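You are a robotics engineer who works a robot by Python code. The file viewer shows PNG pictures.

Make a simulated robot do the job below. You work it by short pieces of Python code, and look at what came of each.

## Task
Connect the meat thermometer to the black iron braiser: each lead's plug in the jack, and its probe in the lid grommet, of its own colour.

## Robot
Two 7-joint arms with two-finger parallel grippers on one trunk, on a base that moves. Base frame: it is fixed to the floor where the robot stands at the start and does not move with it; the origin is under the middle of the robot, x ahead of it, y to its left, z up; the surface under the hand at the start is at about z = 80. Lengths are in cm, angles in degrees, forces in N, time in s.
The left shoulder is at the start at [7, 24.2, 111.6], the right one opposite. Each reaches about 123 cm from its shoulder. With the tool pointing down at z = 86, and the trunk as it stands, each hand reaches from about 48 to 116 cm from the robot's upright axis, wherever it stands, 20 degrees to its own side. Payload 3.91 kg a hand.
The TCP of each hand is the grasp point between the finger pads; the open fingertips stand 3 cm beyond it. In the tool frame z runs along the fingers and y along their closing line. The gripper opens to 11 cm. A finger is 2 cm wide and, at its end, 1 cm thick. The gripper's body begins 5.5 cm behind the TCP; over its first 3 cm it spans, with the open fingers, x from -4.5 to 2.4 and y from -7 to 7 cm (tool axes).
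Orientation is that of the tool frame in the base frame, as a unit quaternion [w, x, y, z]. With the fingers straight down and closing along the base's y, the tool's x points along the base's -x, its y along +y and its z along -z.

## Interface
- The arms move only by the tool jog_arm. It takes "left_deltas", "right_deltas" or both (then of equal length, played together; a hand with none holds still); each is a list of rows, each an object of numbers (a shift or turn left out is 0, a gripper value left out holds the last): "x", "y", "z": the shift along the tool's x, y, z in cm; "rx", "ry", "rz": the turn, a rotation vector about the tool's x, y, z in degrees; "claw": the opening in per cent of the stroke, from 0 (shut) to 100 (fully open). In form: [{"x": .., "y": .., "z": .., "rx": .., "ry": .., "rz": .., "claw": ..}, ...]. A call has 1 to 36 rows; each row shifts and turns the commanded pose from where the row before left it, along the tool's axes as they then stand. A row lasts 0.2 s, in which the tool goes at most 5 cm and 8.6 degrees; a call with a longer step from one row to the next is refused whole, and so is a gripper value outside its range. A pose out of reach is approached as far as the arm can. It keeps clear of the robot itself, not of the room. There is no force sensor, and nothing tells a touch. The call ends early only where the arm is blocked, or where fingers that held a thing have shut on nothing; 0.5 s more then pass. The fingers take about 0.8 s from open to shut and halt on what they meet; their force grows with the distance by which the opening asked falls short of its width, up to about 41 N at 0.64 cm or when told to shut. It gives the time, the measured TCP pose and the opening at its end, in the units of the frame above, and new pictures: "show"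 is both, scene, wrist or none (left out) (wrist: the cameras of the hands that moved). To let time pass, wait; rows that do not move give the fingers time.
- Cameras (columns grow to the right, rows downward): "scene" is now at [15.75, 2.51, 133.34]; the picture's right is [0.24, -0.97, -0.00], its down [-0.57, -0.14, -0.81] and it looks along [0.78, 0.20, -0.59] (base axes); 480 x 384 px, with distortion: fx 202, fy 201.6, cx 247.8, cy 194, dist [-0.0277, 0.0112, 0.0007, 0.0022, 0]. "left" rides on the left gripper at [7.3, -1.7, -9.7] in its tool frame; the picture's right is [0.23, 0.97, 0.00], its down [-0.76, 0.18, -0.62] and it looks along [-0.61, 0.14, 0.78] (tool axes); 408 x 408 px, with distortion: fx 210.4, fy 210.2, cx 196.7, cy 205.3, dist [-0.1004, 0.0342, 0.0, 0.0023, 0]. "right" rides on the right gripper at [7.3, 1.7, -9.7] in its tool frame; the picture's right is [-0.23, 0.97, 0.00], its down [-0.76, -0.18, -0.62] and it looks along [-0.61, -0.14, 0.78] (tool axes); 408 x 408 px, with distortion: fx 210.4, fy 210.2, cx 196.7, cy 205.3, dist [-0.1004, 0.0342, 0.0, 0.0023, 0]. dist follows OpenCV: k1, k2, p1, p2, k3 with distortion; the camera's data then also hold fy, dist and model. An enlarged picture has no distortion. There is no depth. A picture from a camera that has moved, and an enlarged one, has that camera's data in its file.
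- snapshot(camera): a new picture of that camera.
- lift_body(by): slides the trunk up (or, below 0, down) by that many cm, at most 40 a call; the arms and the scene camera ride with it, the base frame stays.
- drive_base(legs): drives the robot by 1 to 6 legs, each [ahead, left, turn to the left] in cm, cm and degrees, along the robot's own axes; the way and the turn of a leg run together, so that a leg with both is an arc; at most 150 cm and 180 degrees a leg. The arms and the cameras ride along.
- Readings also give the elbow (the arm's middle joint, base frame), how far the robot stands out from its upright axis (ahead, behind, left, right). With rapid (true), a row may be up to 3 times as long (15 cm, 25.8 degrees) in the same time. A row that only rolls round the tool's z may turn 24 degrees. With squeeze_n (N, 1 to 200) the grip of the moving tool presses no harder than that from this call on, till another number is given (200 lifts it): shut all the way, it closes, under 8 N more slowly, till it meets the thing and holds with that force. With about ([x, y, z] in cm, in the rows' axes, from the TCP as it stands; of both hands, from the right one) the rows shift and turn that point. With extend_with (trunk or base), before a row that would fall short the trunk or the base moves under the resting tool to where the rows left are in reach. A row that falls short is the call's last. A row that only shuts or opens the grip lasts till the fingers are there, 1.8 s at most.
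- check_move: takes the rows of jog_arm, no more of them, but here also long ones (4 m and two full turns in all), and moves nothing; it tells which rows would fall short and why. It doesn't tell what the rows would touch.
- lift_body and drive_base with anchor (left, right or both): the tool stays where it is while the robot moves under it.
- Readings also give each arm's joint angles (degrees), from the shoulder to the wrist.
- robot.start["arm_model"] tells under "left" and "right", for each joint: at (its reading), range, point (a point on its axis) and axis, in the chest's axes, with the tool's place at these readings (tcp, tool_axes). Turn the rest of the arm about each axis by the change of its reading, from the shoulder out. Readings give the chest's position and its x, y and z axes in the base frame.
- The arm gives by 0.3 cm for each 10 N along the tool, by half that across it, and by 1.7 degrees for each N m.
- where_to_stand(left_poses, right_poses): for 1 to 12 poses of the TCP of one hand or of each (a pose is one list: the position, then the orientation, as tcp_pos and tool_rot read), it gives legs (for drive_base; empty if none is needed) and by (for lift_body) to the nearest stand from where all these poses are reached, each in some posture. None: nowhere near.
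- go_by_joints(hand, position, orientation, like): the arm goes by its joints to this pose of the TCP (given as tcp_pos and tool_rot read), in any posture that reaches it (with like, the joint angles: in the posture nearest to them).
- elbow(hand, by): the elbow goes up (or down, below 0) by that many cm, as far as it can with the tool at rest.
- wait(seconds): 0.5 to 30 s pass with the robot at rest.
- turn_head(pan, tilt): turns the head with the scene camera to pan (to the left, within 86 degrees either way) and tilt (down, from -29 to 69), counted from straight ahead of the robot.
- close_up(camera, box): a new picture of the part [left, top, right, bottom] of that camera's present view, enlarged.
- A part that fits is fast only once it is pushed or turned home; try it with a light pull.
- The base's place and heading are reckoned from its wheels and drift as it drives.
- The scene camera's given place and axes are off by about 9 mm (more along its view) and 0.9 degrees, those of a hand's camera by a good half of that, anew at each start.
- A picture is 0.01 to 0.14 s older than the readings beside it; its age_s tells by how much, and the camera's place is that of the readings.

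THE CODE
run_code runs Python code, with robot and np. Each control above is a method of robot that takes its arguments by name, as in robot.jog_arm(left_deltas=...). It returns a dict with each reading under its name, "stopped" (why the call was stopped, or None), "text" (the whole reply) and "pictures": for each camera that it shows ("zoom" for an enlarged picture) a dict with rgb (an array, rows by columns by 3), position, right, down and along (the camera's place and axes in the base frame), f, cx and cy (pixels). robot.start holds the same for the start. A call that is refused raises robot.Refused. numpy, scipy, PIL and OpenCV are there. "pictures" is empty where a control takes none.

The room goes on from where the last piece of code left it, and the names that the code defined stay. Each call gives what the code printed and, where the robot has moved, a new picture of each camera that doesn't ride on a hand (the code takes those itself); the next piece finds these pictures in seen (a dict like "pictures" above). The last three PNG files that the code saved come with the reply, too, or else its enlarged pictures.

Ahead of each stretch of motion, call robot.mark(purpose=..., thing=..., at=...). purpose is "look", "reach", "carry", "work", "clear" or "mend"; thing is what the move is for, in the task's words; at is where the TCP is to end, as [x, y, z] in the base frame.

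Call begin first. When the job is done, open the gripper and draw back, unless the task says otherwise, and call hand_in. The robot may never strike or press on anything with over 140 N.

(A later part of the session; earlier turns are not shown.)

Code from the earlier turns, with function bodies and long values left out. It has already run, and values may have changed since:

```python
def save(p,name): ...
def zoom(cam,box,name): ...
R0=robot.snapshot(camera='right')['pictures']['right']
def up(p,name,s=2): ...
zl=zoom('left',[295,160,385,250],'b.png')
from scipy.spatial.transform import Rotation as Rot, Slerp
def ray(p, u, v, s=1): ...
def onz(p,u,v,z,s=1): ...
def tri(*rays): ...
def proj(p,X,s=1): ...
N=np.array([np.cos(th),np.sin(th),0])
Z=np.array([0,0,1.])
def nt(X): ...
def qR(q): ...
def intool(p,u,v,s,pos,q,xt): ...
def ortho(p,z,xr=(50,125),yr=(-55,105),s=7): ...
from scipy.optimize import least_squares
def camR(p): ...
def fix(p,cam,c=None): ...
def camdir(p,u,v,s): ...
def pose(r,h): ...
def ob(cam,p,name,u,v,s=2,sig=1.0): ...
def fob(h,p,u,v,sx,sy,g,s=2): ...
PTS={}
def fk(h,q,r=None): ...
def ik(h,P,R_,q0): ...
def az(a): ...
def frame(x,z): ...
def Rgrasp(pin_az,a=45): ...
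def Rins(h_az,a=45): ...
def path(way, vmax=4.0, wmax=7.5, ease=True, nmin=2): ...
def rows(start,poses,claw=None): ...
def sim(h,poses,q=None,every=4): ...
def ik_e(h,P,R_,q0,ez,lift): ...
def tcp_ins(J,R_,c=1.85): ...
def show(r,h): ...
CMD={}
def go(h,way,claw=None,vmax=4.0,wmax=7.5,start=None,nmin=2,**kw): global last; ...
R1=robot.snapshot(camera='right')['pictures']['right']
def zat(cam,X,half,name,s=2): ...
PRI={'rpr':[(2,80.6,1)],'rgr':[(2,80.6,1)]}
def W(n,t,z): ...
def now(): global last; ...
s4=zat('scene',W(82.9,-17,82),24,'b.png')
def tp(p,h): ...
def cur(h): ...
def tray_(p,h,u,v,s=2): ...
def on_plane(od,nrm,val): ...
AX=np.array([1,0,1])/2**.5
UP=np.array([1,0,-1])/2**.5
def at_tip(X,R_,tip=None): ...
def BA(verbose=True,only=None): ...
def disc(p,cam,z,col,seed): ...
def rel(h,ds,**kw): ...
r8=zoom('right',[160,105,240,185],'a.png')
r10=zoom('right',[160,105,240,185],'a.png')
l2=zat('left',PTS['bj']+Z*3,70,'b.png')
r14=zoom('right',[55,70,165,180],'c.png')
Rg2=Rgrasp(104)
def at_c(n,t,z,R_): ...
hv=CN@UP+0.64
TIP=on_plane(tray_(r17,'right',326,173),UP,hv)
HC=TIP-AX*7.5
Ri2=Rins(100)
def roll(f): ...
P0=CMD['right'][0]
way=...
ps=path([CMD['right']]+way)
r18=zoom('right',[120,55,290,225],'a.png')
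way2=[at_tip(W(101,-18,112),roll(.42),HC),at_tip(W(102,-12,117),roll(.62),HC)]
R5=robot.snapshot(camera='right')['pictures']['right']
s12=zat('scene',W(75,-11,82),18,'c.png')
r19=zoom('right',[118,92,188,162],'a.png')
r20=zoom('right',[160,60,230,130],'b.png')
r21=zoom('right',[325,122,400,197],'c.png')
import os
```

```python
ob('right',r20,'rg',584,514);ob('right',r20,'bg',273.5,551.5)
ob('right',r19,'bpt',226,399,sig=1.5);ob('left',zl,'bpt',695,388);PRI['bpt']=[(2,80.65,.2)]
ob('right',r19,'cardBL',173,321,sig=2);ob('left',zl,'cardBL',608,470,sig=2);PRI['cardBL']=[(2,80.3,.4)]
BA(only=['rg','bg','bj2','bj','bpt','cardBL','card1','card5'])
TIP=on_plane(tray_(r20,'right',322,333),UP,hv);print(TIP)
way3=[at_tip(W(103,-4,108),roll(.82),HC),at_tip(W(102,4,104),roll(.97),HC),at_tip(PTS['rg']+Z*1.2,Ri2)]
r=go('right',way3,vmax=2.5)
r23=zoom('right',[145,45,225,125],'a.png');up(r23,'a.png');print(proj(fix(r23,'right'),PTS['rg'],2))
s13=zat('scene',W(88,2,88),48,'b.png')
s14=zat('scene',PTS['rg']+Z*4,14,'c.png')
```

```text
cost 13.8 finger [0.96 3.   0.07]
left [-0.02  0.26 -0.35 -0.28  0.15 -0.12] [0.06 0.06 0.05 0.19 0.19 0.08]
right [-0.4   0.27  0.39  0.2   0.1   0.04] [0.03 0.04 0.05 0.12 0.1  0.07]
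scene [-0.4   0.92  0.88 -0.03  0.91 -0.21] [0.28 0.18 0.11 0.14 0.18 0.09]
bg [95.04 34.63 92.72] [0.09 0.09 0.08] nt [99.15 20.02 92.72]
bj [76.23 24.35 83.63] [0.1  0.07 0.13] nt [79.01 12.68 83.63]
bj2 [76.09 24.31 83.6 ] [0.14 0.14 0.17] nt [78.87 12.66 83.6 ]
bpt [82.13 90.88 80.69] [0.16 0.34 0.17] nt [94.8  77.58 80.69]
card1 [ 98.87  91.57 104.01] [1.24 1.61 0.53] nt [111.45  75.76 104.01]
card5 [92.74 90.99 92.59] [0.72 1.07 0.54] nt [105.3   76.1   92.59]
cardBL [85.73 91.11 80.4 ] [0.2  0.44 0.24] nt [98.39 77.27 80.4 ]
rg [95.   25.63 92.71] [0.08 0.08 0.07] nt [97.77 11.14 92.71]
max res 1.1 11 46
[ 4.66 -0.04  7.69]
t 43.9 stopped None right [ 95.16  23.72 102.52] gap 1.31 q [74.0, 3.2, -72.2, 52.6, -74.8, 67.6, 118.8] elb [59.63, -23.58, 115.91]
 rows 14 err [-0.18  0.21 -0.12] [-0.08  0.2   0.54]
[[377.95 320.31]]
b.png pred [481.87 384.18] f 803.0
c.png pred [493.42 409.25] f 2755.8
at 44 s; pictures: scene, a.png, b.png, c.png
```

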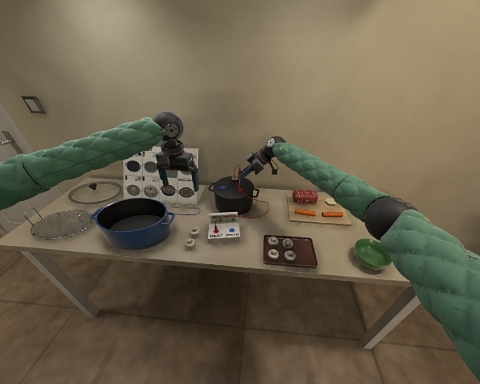

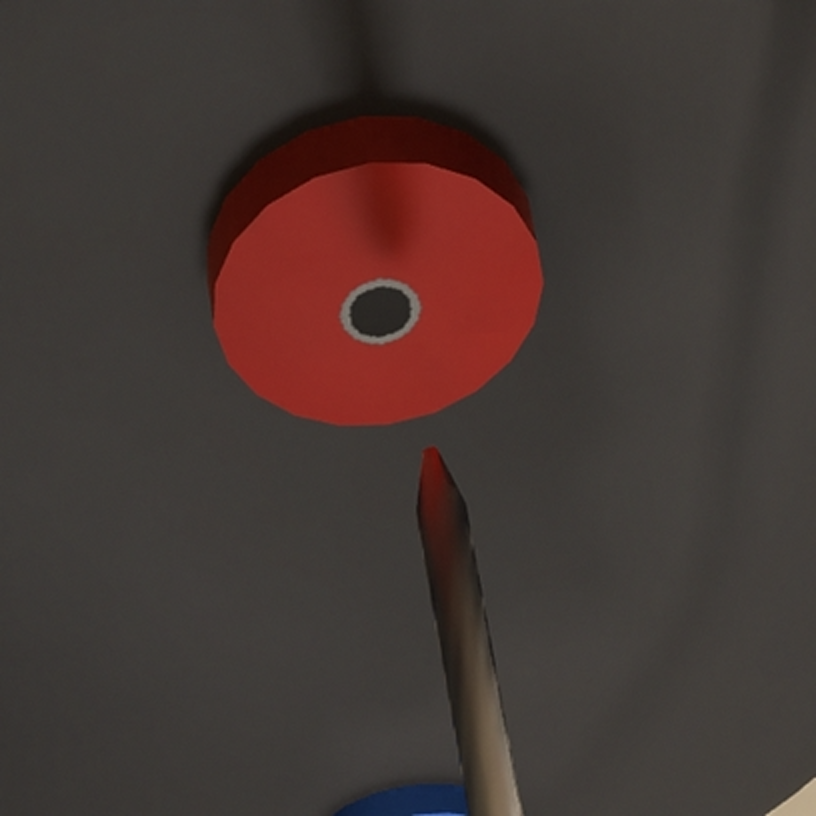

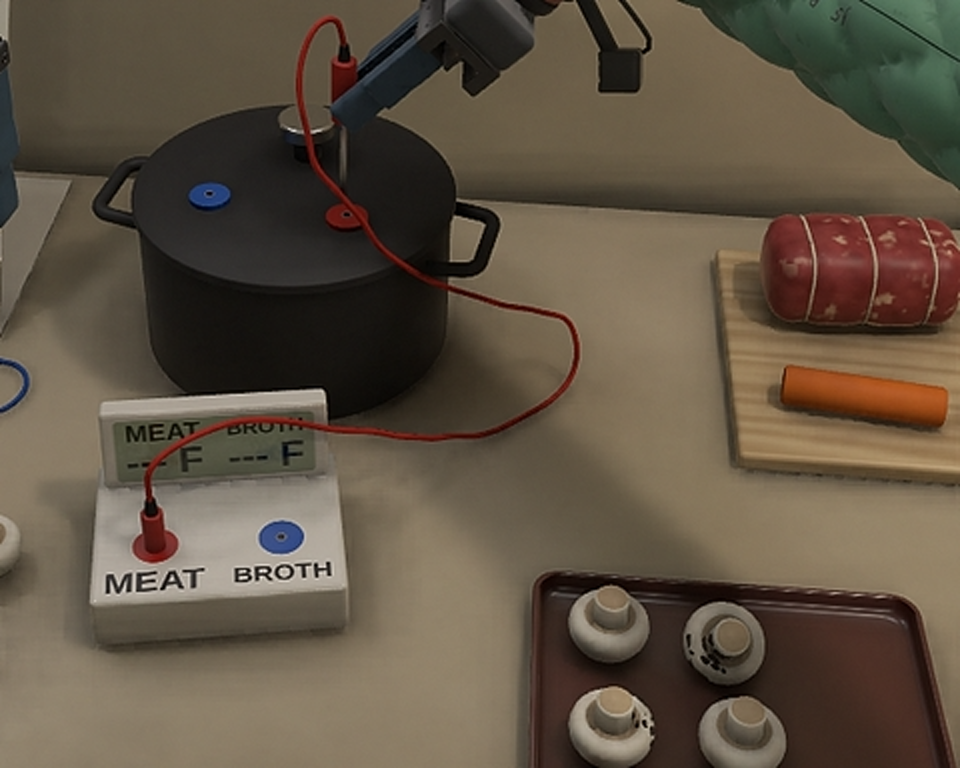

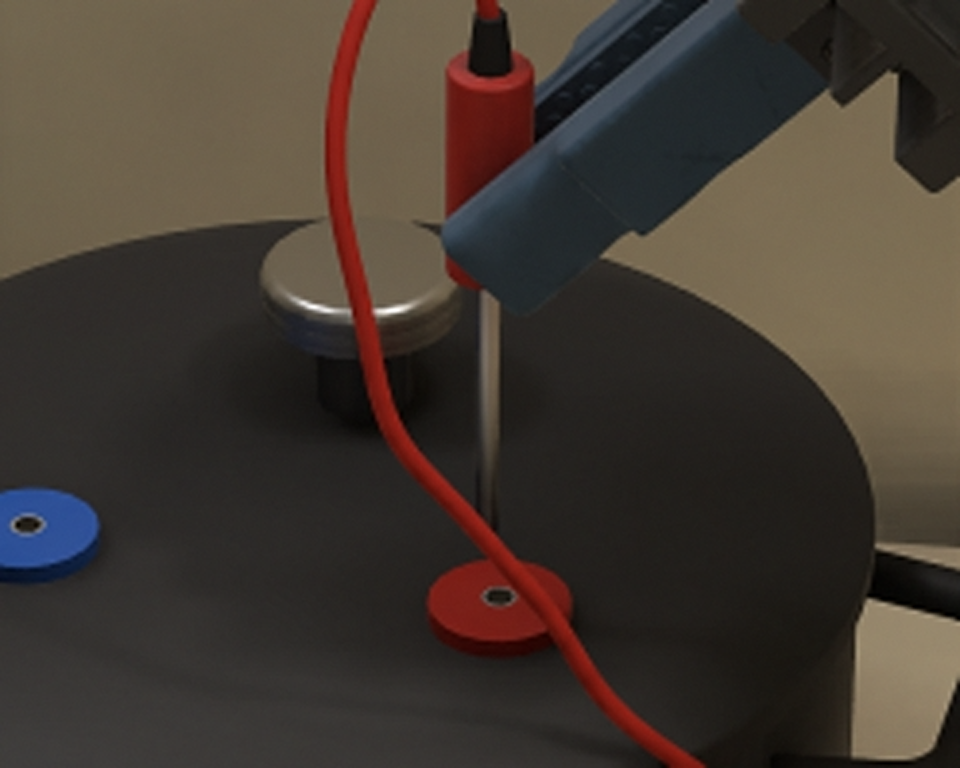

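```python
def plane(p,a,b):
    o,d1=ray(p,*a,2);_,d2=ray(p,*b,2);n=np.cross(d1,d2);n/=np.linalg.norm(n);return n,n@o
c=fix(r23,'right');q=fix(s14,'scene')
J,e=tri(ray(c,381,311,2),ray(q,499,596.5,2));print(J,e)
n,v=plane(q,(486.5,505),(490,70));tipw=on_plane(ray(c,431,449,2),n,v)
n2,v2=plane(q,(499,596.5),(503,70));Jw=on_plane(ray(c,381,311,2),n2,v2);print('J',Jw,'tip',tipw,'d',Jw-tipw)
nc,vc=plane(c,(431,449),(496,815));ax=np.cross(n,nc);ax*=np.sign(-ax[2])/np.linalg.norm(ax);print('axis',ax.round(3).tolist())
P,R_=tp(r23,'right');print('model tip',P+R_.apply(TIP),R_.apply(AX).round(3).tolist(),P)
```

```text
[94.97 25.56 92.69] [0.0, 0.0]
J [94.97 25.56 92.69] tip [94.76 25.73 93.78] d [ 0.22 -0.17 -1.09]
axis [0.003, 0.018, -1.0]
model tip [94.75 25.64 93.84] [-0.001, 0.002, -1.0] [ 95.11  23.51 102.57]
at 44 s; pictures: none, as the robot has not moved
```

```python
P,R_=CMD['right'];t0=P+R_.apply(TIP);R_n=Rot.from_euler('x',-0.6,degrees=True)*R_
print(R_n.apply(AX))
robot.mark(purpose='work',thing='red probe',at=[float(x) for x in P+[.22,-.17,-7.3]])
r=go('right',[at_tip(t0+[.22,-.17,-.6],R_n),at_tip(t0+[.22,-.17,-2.2],R_n)],vmax=0.6)
r24=zoom('right',[145,45,225,125],'a.png');up(r24,'a.png');print(tp(r24,'right')[0])
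s15=zat('scene',PTS['rg']+Z*4,14,'c.png')
```

```text
[ 0.   -0.01 -1.  ]
t 45.5 stopped None right [ 95.47  23.64 100.23] gap 1.31 q [73.1, 2.6, -72.8, 51.0, -75.1, 67.2, 117.6] elb [59.19, -23.02, 115.27]
 rows 6 err [-0.09  0.21 -0.23] [-0.02  0.15  0.1 ]
[ 95.48  23.59 100.42]
c.png pred [493.42 409.32] f 2755.8
at 46 s; pictures: scene, a.png, c.png
```

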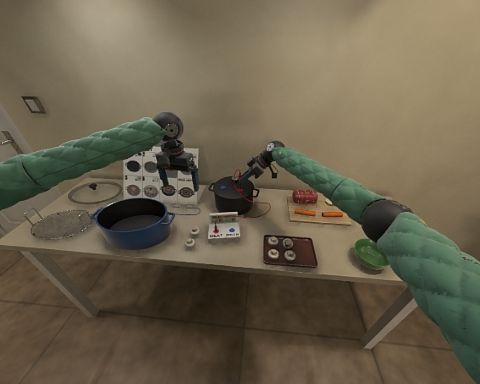

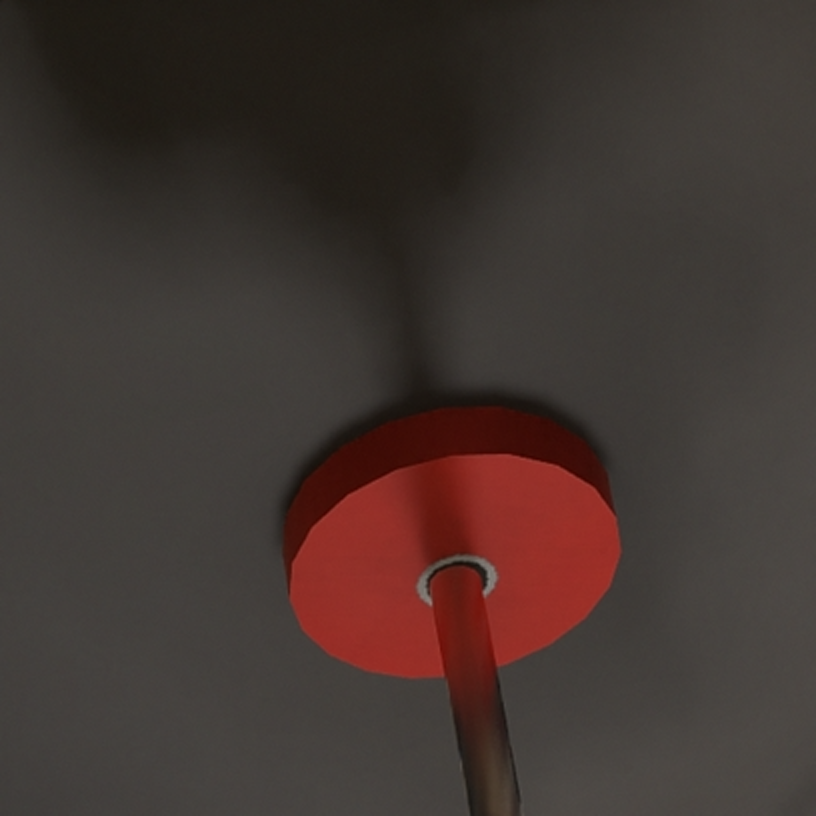

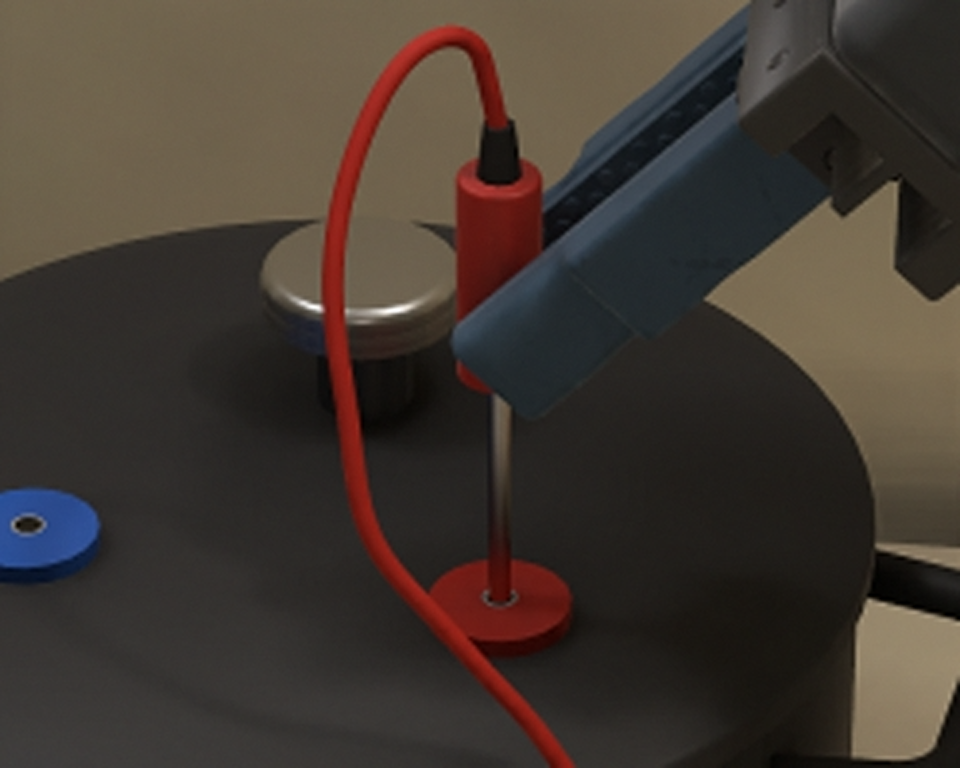

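```python
r=rel('right',[(0,0,-5.25)],vmax=1.0)
r25=zoom('right',[160,115,240,195],'a.png');up(r25,'a.png');print(tp(r25,'right')[0])
s15=zat('scene',PTS['rg']+Z*2,14,'c.png')
s16=zat('scene',W(88,2,88),48,'b.png')
```

```text
t 47.5 stopped None right [95.44 23.56 95.52] gap 1.31 q [70.7, 1.5, -73.1, 47.8, -75.0, 65.7, 113.9] elb [58.37, -21.93, 112.93]
 rows 8 err [-0.12  0.13  0.31] [0.42 0.12 0.07]
[95.35 23.55 95.64]
c.png pred [495.47 395.3 ] f 2755.8
b.png pred [481.96 384.3 ] f 803.0
at 48 s; pictures: scene, a.png, c.png, b.png
```

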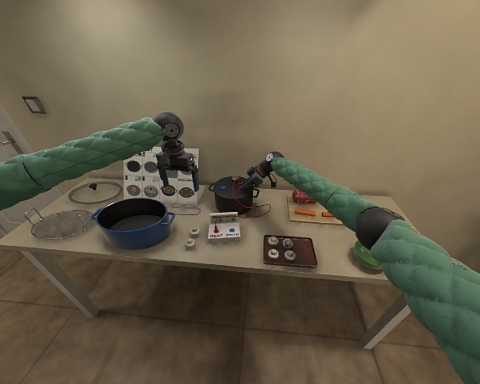

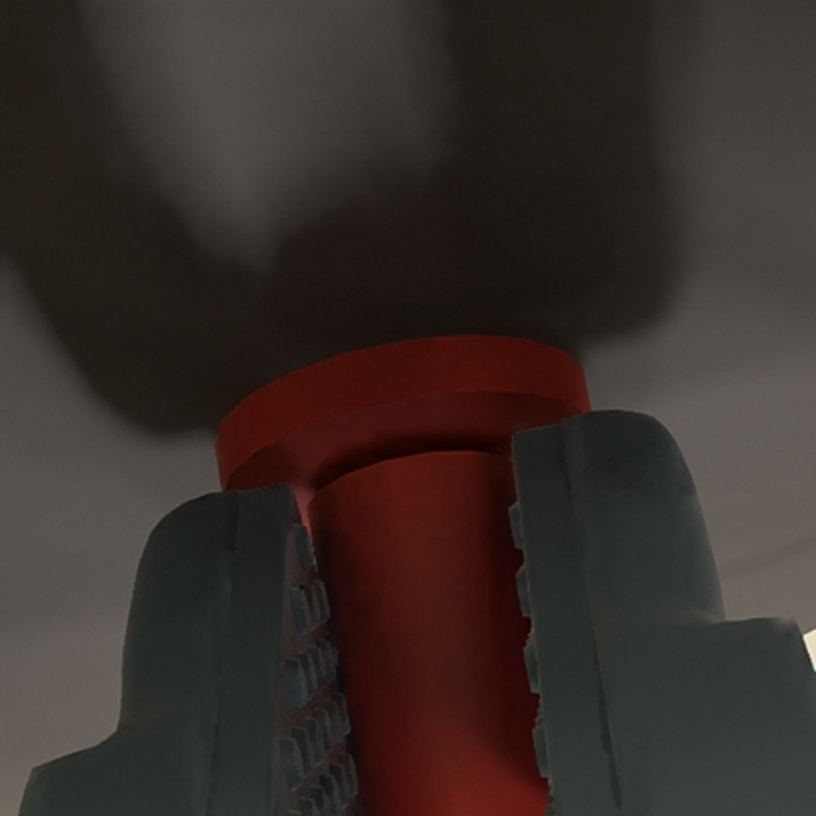

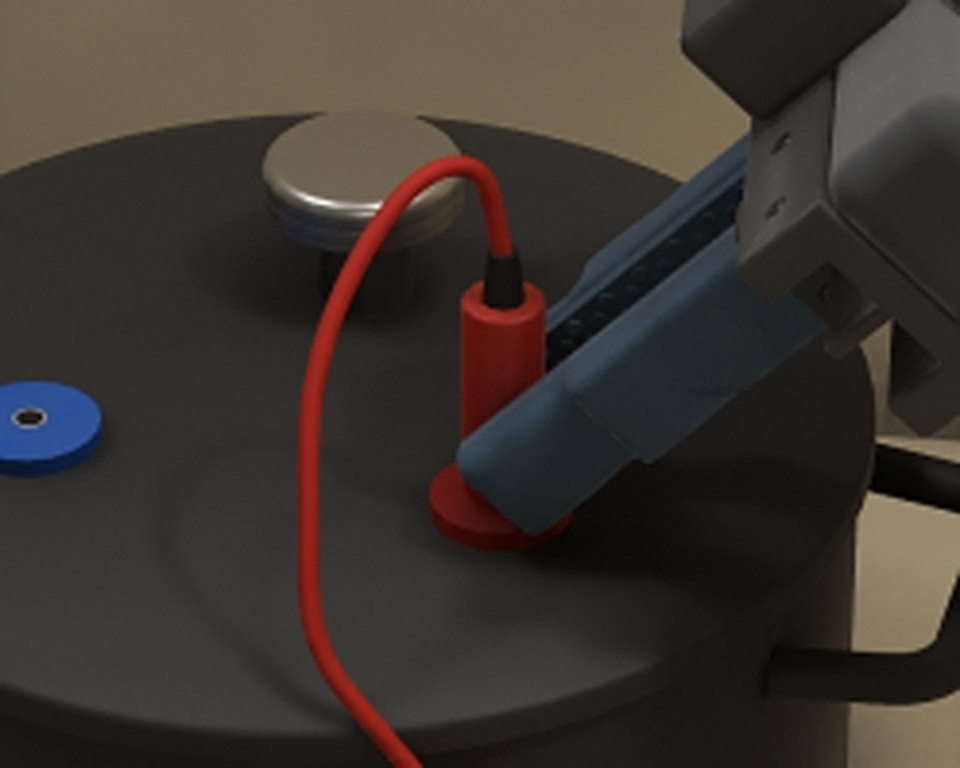

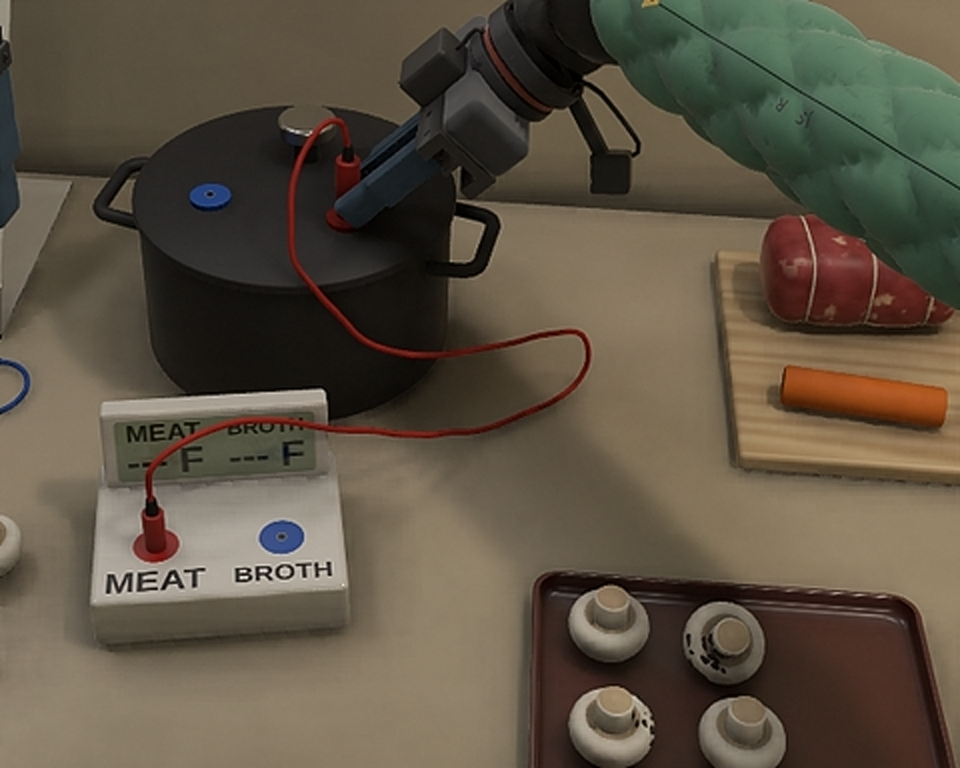

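```python
c=fix(r23,'right');X=np.array([onz(c,*uv,92.69,2) for uv in ((214,315),(543,283),(425,163),(340,424),(270,202),(490,380),(515,207),(253,385))]);print(np.linalg.norm(X-onz(c,381,311,92.69,2),axis=1))
def circ_fit(p,h,uvs,rad,base,axis=AX):
    # axial place of a circle of radius rad, coaxial with held part
    def f(x):
        out=[]
        for uv in uvs:
            X=on_plane(tray_(p,h,*uv),axis,x[0]);d=X-base;d-=axis*(d@axis);out.append(np.linalg.norm(d)-rad)
        return out
    best=[least_squares(f,[x0]) for x0 in (2.0,)]
    return [(round(s.x[0],3),s.fun.round(2)) for s in best]
base=TIP-AX*6
print('grommet top',circ_fit(r25,'right',[(300,433),(400,402),(480,391),(550,398)],1.25,base))
print('grommet bottom',circ_fit(r25,'right',[(300,367),(400,340),(480,335),(550,346)],1.25,base))
print('shoulder',circ_fit(r25,'right',[(350,473),(410,455),(470,451)],0.72,base))
```

```text
[1.3  1.28 1.36 1.23 1.37 1.24 1.33 1.23]
grommet top [(np.float64(2.979), array([-0.05, -0.02,  0.04,  0.04]))]
grommet bottom [(np.float64(3.375), array([-0.01, -0.  , -0.  ,  0.02]))]
shoulder [(np.float64(2.807), array([-0.02,  0.01,  0.02]))]
at 48 s; pictures: none, as the robot has not moved
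```

```python
pb=np.array([1.62,0,4.78])
print('plug: disc',circ_fit(r10,'right',[(300,517),(400,489),(480,482),(540,489)],1.25,pb),'shoulder',circ_fit(r8,'right',[(360,534),(410,520),(460,519)],0.6,pb))
r=rel('right',[(0,0,-0.45)],vmax=0.3)
r26=zoom('right',[160,115,240,195],'a.png');up(r26,'a.png');print(tp(r26,'right')[0])
```

```text
plug: disc [(np.float64(3.098), array([ 0.03,  0.01, -0.01, -0.03]))] shoulder [(np.float64(3.127), array([ 0.  ,  0.01, -0.01]))]
t 48.4 stopped None right [95.4  23.68 95.26] gap 1.31 q [70.6, 1.4, -73.1, 47.5, -75.0, 65.7, 113.6] elb [58.44, -22.11, 112.87]
 rows 4 err [-0.16  0.25  0.5 ] [0.42 0.06 0.22]
[95.43 23.49 95.52]
at 48 s; pictures: scene, a.png
```

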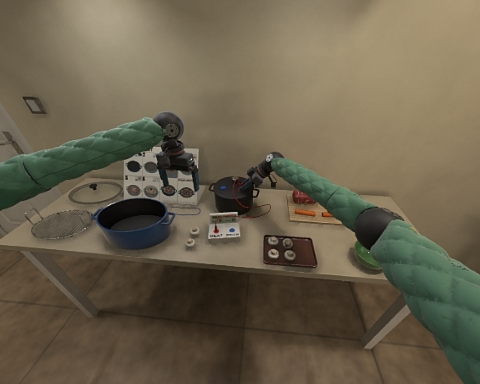

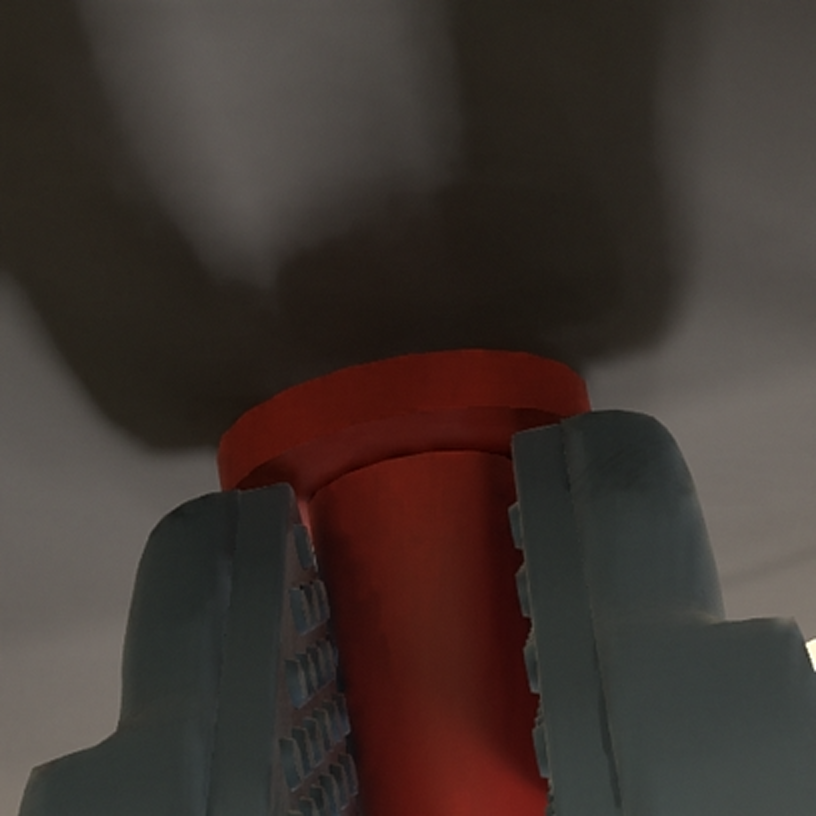

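```python
r=rel('right',[(0,0,0.65)],vmax=0.3,claw=0,squeeze_n=1.0)
r=rel('right',[(0,0,0.7)],vmax=0.3)
r27=zoom('right',[160,115,240,195],'a.png');up(r27,'a.png');print(tp(r27,'right')[0])
s15=zat('scene',PTS['rg']+Z*2,14,'c.png')
```

```text
t 49.9 stopped None right [95.39 23.69 95.27] gap 1.43 q [70.7, 1.7, -73.4, 48.3, -75.3, 65.4, 114.2] elb [58.45, -22.14, 112.95]
 rows 4 err [-0.17  0.26 -0.14] [ 0.07 -0.12  0.15]
t 51.4 stopped None right [95.41 23.54 95.95] gap 1.45 q [71.1, 1.9, -73.6, 48.9, -75.4, 65.7, 115.1] elb [58.59, -22.56, 113.22]
 rows 5 err [-0.15  0.11 -0.16] [-0.3   0.05  0.06]
[95.43 23.38 95.95]
c.png pred [493.6  392.75] f 2755.8
at 51 s; pictures: scene, a.png, c.png
```

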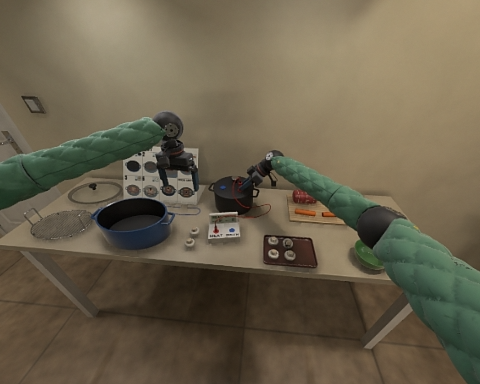

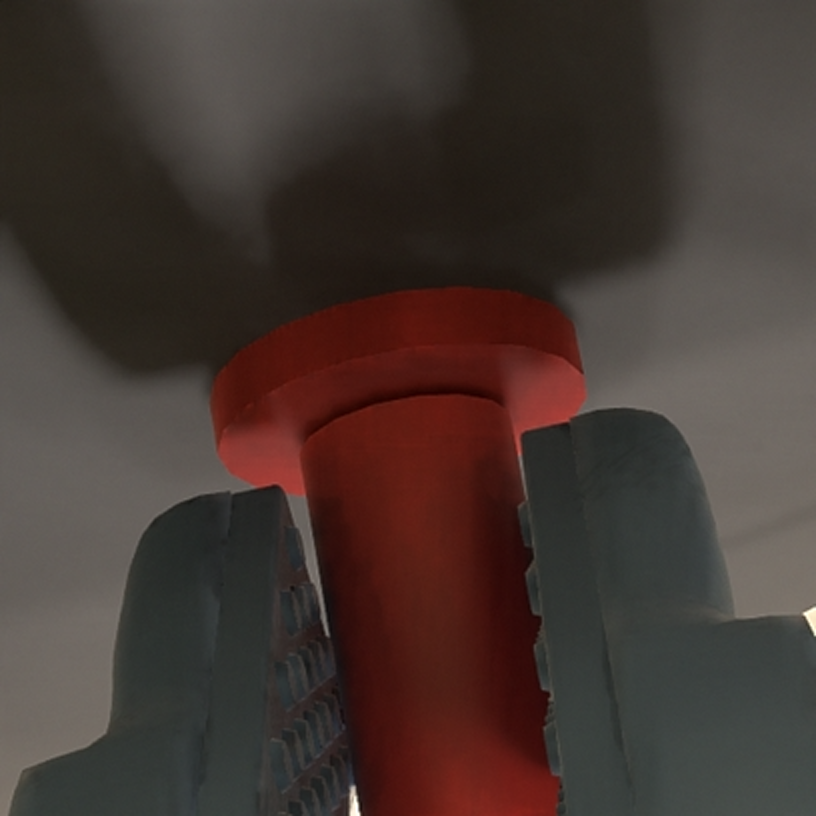

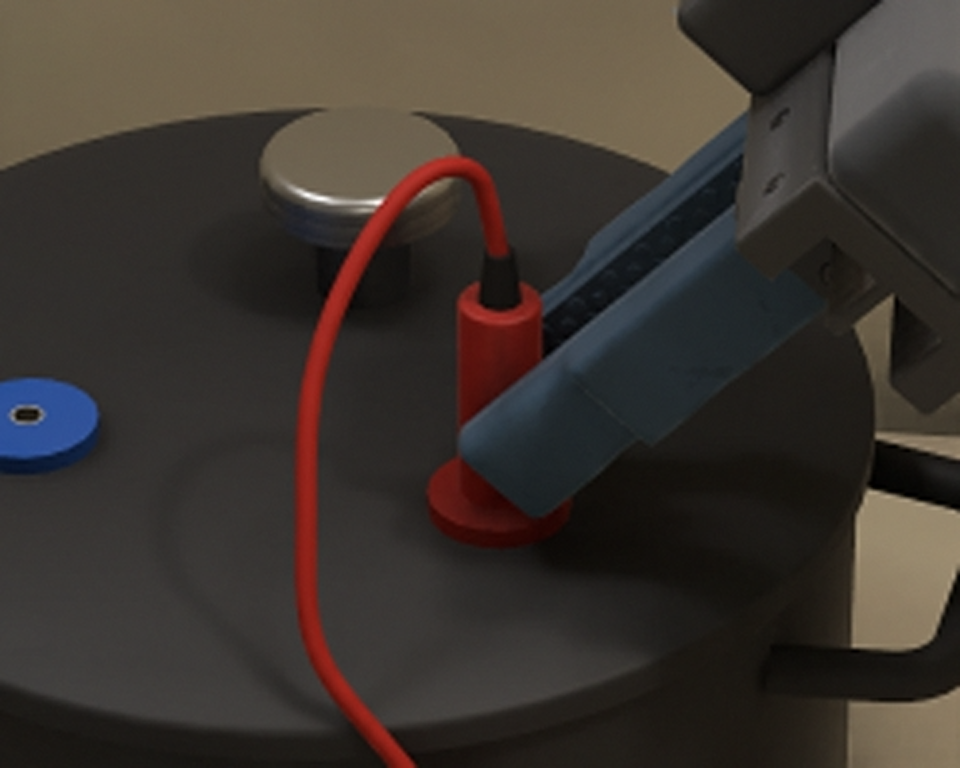

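```python
print(circ_fit(r27,'right',[(300,377),(400,349),(480,345),(550,354)],1.3,base),circ_fit(r27,'right',[(340,416),(400,398),(460,394)],0.72,base))
last=robot.jog_arm(right_deltas=[{'claw':0}],squeeze_n=200);show(last,'right')
r=rel('right',[(0,0,-0.85)],vmax=0.4)
r28=zoom('right',[160,115,240,195],'a.png');up(r28,'a.png');print(tp(r28,'right')[0])
```

```text
[(np.float64(3.289), array([-0.01,  0.02, -0.01,  0.01]))] [(np.float64(3.202), array([-0.02,  0.  ,  0.02]))]
t 52.0 stopped None right [95.4  23.55 95.96] gap 1.31 q [71.2, 1.9, -73.6, 48.8, -75.4, 65.8, 115.2] elb [58.59, -22.56, 113.22]
t 53.1 stopped None right [95.32 23.5  95.86] gap 1.31 q [71.0, 1.6, -73.4, 48.0, -75.1, 65.8, 114.4] elb [58.43, -22.25, 113.15]
 rows 4 err [-0.24  0.07  0.6 ] [-0.01  0.01  0.04]
[95.34 23.33 95.94]
at 53 s; pictures: scene, a.png
```

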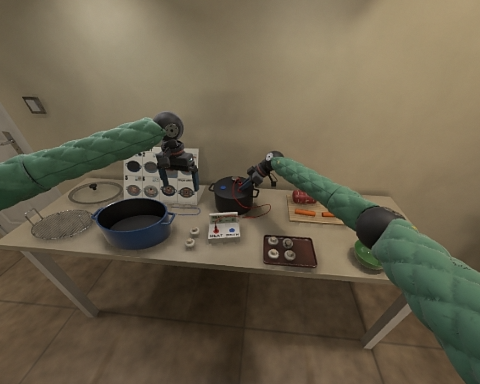

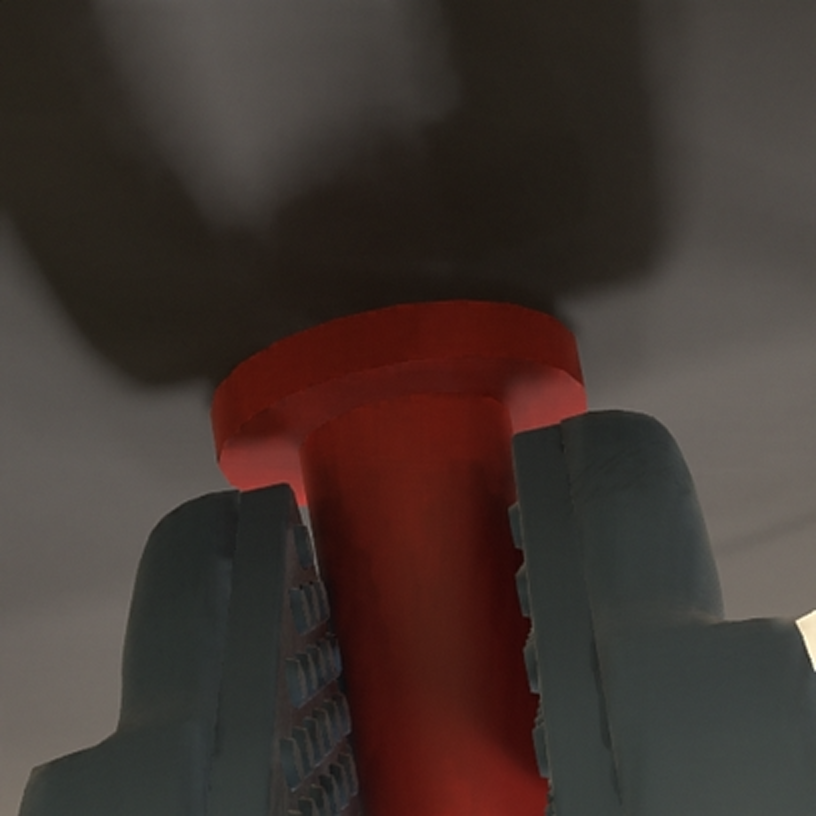

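```python
r=rel('right',[(0,0,0.6)],vmax=0.3,claw=0,squeeze_n=1.0)
r=rel('right',[(0,0,0.6)],vmax=0.3)
r29=zoom('right',[160,115,240,195],'a.png');up(r29,'a.png');print(tp(r29,'right')[0])
# mushroom geometry
q=fix(s12,'scene')
top=tri(ray(q,562,374,2),ray(fix(r21,'right'),511,447,2),ray(fix(r14,'right'),350,470,2));print('tilted stem top',nt(top[0]),top[1])
for n,a,b,c_ in (('m1',(242,271),(126,386),(498,148)),('m3',(249,545),(174,611),(156,147)),('m4',(601,571),(545,626),(92,494))):
    t=tri(ray(q,*a,2),ray(fix(r21,'right'),*b,2),ray(fix(r14,'right'),*c_,2));print(n,nt(t[0]),t[1])
cap=tri(ray(q,541,393,2),ray(fix(r21,'right'),533,328,2),ray(fix(r14,'right'),474,521,2));print('cap centre',nt(cap[0]),cap[1])
for n,a,b,c_ in (('c1',(234,345),(165,314),(558,225)),('c4',(589,645),(579,549),(183,542))):
    t=tri(ray(q,*a,2),ray(fix(r21,'right'),*b,2),ray(fix(r14,'right'),*c_,2));print(n,nt(t[0]),t[1])
t=tri(ray(fix(s4,'scene'),347,516,2),ray(fix(R1,'right'),256,303,2),ray(fix(R0,'right'),760,112,2));print('orig top',nt(t[0]),t[1])
ax=top[0]-cap[0];ax/=np.linalg.norm(ax);print(nt(ax),np.degrees(np.arccos(ax[2])))
```

```text
t 54.0 stopped None right [95.43 23.47 95.76] gap 1.41 q [71.0, 1.7, -73.5, 48.3, -75.2, 65.8, 114.5] elb [58.64, -22.31, 113.01]
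 rows 4 err [-0.13  0.04 -0.1 ] [-0.13  0.13  0.35]
t 55.4 stopped None right [95.38 23.6  96.25] gap 1.43 q [71.4, 1.9, -73.6, 48.9, -75.3, 65.9, 115.3] elb [58.66, -22.27, 113.49]
 rows 4 err [-0.18  0.17 -0.21] [-0.49  0.16  0.2 ]
[95.4  23.42 96.22]
tilted stem top [ 73.98 -11.89  84.  ] [0.21, 0.12, 0.32]
m1 [75.87 -5.74 84.09] [0.06, 0.1, 0.09]
m3 [69.07 -5.78 84.08] [0.05, 0.11, 0.11]
m4 [ 69.11 -12.37  84.08] [0.06, 0.09, 0.1]
cap centre [ 75.18 -11.82  81.99] [0.2, 0.06, 0.26]
c1 [75.88 -5.74 81.87] [0.09, 0.05, 0.07]
c4 [ 69.12 -12.39  81.88] [0.11, 0.05, 0.11]
orig top [ 75.86 -12.38  84.06] [0.02, 0.13, 0.12]
[-0.51 -0.03  0.86] 30.784531103710837
at 55 s; pictures: scene, a.png
```

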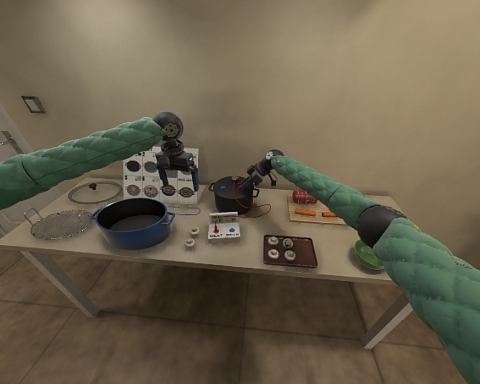

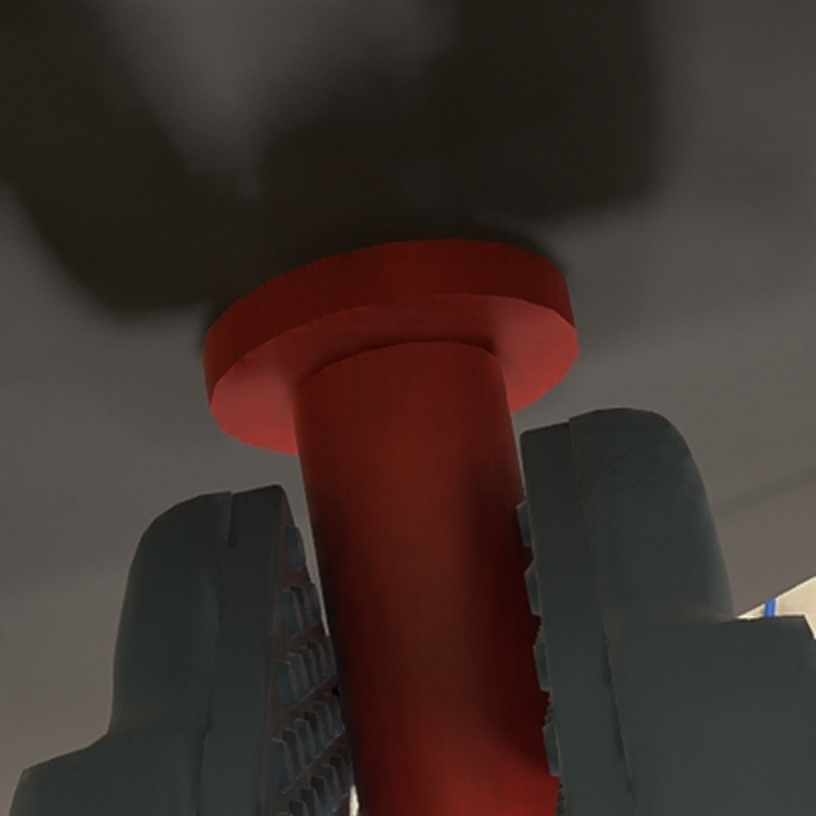

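```python
Rt=Rot.from_rotvec(np.cross(Z,ax)/np.linalg.norm(np.cross(Z,ax))*np.arccos(ax[2]));c0=W(75.86,-12.38,81.87);c1=cap[0]
for a,b,hh in (((265,535),(446,385),.55),((316,586),(538,466),.8),((284,563),(489,437),.8)):
    X0=on_plane(ray(fix(s4,'scene'),*a,2),Z,c0@Z+hh)-c0;X1=Rt.inv().apply(on_plane(ray(fix(s12,'scene'),*b,2),ax,c1@ax+hh)-c1)
    print(X0,X1,np.degrees(np.arctan2(X1[1],X1[0])-np.arctan2(X0[1],X0[0])))
P,R_=CMD['right']
robot.mark(purpose='clear',thing='red probe',at=[float(x) for x in P-az(100)*7+Z*5])
last=robot.jog_arm(right_deltas=[{'claw':30}],squeeze_n=200)
Rm=Rgrasp(8.6,70);Pm=(top[0]-ax*0.55)-Rm.apply([0,0,2.55]);print(Pm)
sl=Slerp([0,1],Rot.concatenate([R_,Rm]));print(np.degrees((R_.inv()*Rm).as_rotvec()))
waym=[(W(86,-7,102),sl(.5)),(Pm-Rm.apply([0,0,6]),Rm)]
r=go('right',[(P-az(100)*3+Z*1.5,R_),(P-az(100)*7+Z*5,R_)],vmax=3)
sim('right',path([CMD['right']]+waym+[(Pm,Rm),(Pm,Rgrasp(-15,100))]))
r30=zat('right',PTS['rg']+Z,36,'a.png')
```

```text
[0.3  2.   0.55] [-0.46  1.77  0.55] 22.99977390925107
[-1.37  0.52  0.8 ] [-1.64 -0.25  0.8 ] -330.5266602679975
[-0.78  1.42  0.8 ] [-1.31  0.79  0.8 ] 30.109560426663347
[74.34 -0.76 85.92]
[-19.48  50.62 -90.49]
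t 57.6 stopped None right [ 96.75  16.77 101.42] gap 3.3 q [73.4, 8.1, -72.1, 54.2, -73.3, 69.3, 116.2] elb [59.05, -28.15, 115.49]
 rows 5 err [-0.02  0.23 -0.04] [0.03 0.39 0.19]
0 [ 96.26  15.86 101.54] [ 73.   8. -73.  53. -74.  70. 113.] err 0.00 elb [ 59. -28. 115.] wr [ 99.   3. 115.]
4 [ 90.9    9.89 101.96] [ 76.  16. -78.  69. -81.  75. 101.] err 0.00 elb [ 59. -35. 118.] wr [ 93.   1. 119.]
8 [ 84.18   4.74 101.74] [ 79.  24. -85.  86. -93.  77.  89.] err 0.00 elb [ 57. -42. 121.] wr [ 84.  -0. 120.]
12 [74.68 -0.02 96.41] [  80.   31.  -94.  106. -111.   75.   82.] err 0.00 elb [ 55. -49. 121.] wr [ 71.  -2. 115.]
16 [74.34 -0.76 85.92] [  76.   30. -101.  104. -125.   70.   75.] err 0.00 elb [ 54. -48. 117.] wr [ 68.  -2. 104.]
20 [74.34 -0.76 85.92] [  74.   28.  -95.   94. -101.   78.   79.] err 0.00 elb [ 55. -46. 116.] wr [ 76.  -1. 105.]
22 [74.34 -0.76 85.92] [ 73.  27. -94.  92. -96.  81.  80.] err 0.00 elb [ 55. -45. 115.] wr [ 78.  -2. 105.]
a.png pred [417.32 421.28] f 1147.9
at 58 s; pictures: scene, a.png
```

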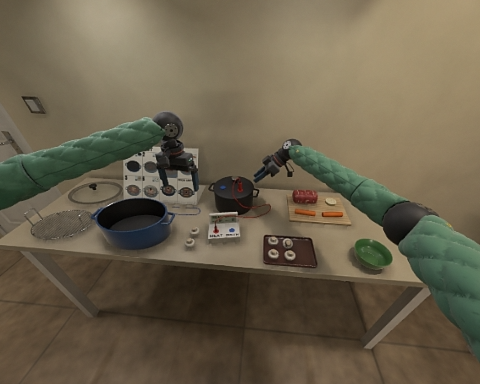

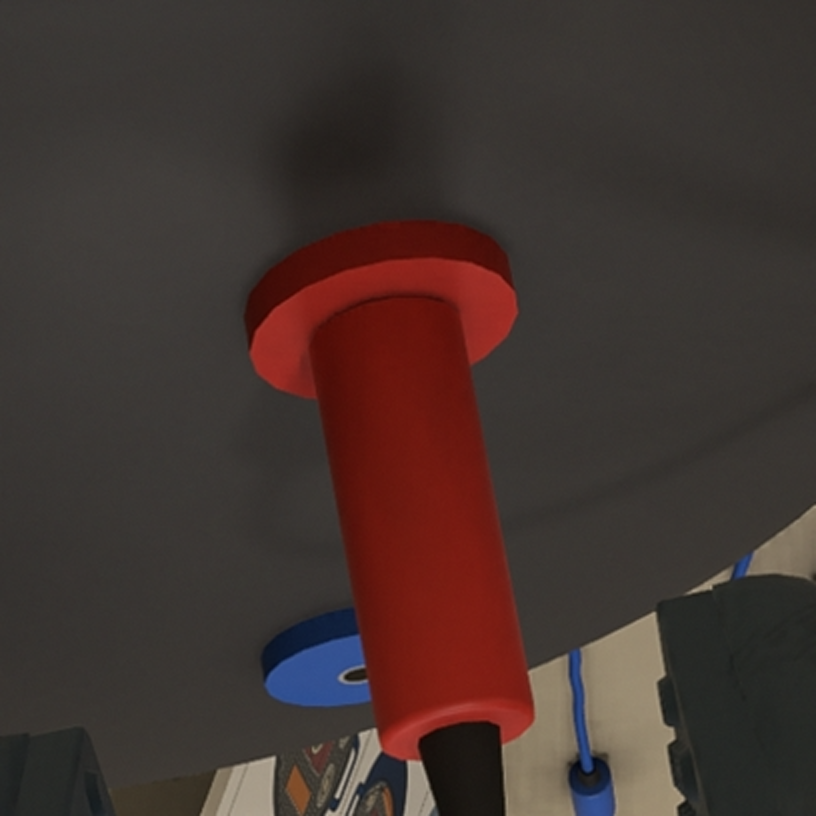

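```python
xm=N-ax*(N@ax);xm/=np.linalg.norm(xm);Rm=frame(xm,-ax);Pm=top[0]-ax*0.95+ax*3.0
sl=Slerp([0,1],Rot.concatenate([CMD['right'][1],Rm]))
robot.mark(purpose='mend',thing='mushroom tilted by the red lead',at=[float(x) for x in Pm])
r=go('right',[(W(86,-7,101),sl(.5)),(Pm+ax*4,Rm)],claw=30)
r31=zoom('right',[140,110,280,250],'a.png');up(r31,'a.png');print(proj(fix(r31,'right'),[top[0],cap[0]],2))
```

```text
t 62.2 stopped None right [71.82 -1.36 89.08] gap 3.3 q [78.5, 33.6, -104.0, 114.3, -139.8, 68.6, 85.9] elb [53.06, -51.26, 119.12]
 rows 17 err [-0.08 -0.03 -0.12] [-0.02 -0.04  0.49]
[[353.49 249.75]
 [351.32 186.79]]
at 62 s; pictures: scene, a.png
```

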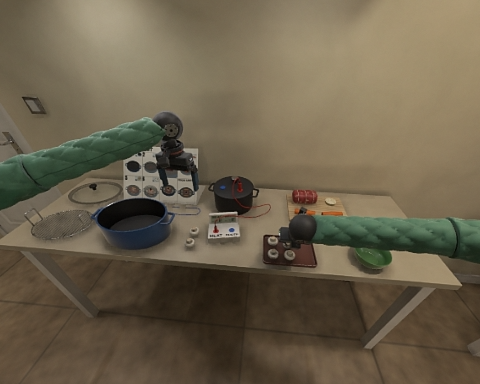

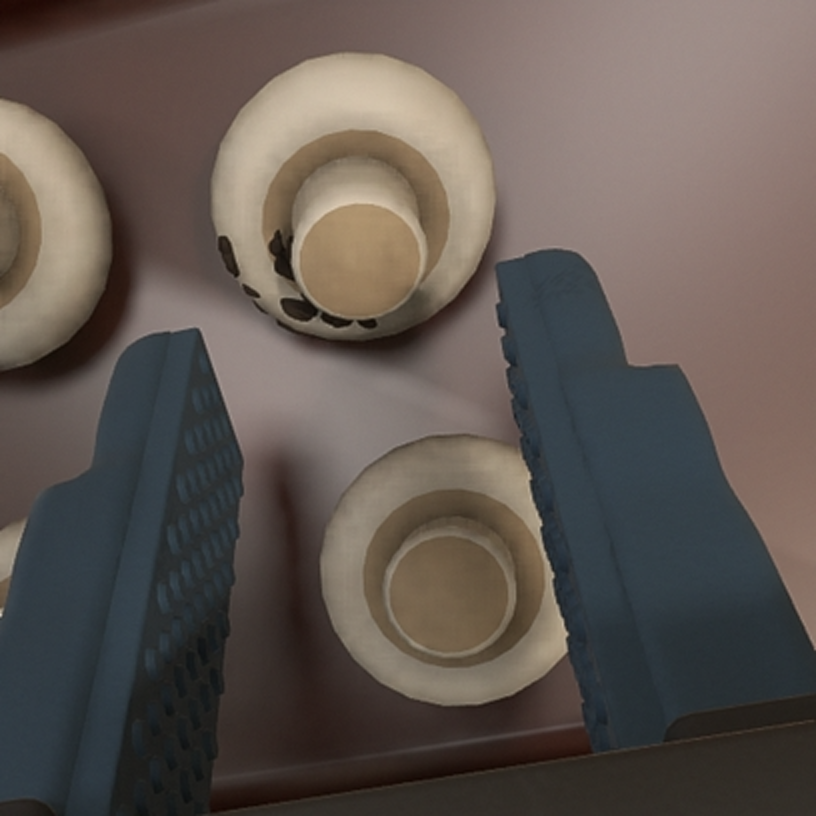

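```python
top2=tri(ray(fix(r31,'right'),359,261,2),ray(fix(s12,'scene'),562,374,2),ray(fix(r21,'right'),511,447,2));cap2=tri(ray(fix(r31,'right'),353,196,2),ray(fix(s12,'scene'),541,393,2),ray(fix(r21,'right'),533,328,2))
ax2=top2[0]-cap2[0];ax2/=np.linalg.norm(ax2);print(nt(top2[0]),top2[1],nt(ax2))
xm=N-ax2*(N@ax2);xm/=np.linalg.norm(xm);Rm=frame(xm,-ax2);Pm=top2[0]+ax2*2.1
Rt=Rot.from_rotvec(np.cross(Z,ax2)/np.linalg.norm(np.cross(Z,ax2))*np.arccos(ax2[2]))
r=go('right',[(Pm,Rm)],vmax=2)
last=robot.jog_arm(right_deltas=[{'claw':0}],squeeze_n=5);show(last,'right')
Rf=Rot.from_euler('z',-27,degrees=True)*Rt.inv()*Rm;Pf=W(75.86,-12.38,84.08+2.1+0.1)
sl=Slerp([0,1],Rot.concatenate([Rm,Rf]))
if last['right_finger_gap']>1.2:
    r=go('right',[(Pm*.7+Pf*.3+Z*0.7,sl(.3)),(Pf+Z*.5,sl(.95)),(Pf,Rf)],vmax=1.5)
r32=zoom('right',[140,110,280,250],'a.png');up(r32,'a.png')
s17=zat('scene',W(75,-11,82),18,'c.png')
```

```text
[ 73.84 -11.99  84.01] [0.06, 0.08, 0.04] [-0.52 -0.04  0.86]
t 63.3 stopped None right [73.71 -0.99 85.76] gap 3.3 q [76.0, 32.4, -104.0, 110.1, -141.6, 65.9, 85.0] elb [52.78, -50.37, 117.26]
 rows 4 err [-0.03  0.07 -0.05] [-0.52  0.02  0.12]
t 65.5 stopped None right [73.68 -1.   85.72] gap 1.74 q [76.3, 32.4, -104.4, 110.1, -141.5, 65.4, 85.4] elb [53.0, -50.15, 117.81]
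t 67.6 stopped None right [76.82 -0.82 86.2 ] gap 1.73 q [75.7, 26.8, -96.3, 94.1, -104.5, 78.3, 88.5] elb [55.32, -45.38, 116.84]
 rows 8 err [-0.04  0.08 -0.08] [-0.11  0.02  0.28]
c.png pred [491.   389.18] f 2136.2
at 68 s; pictures: scene, a.png, c.png
```

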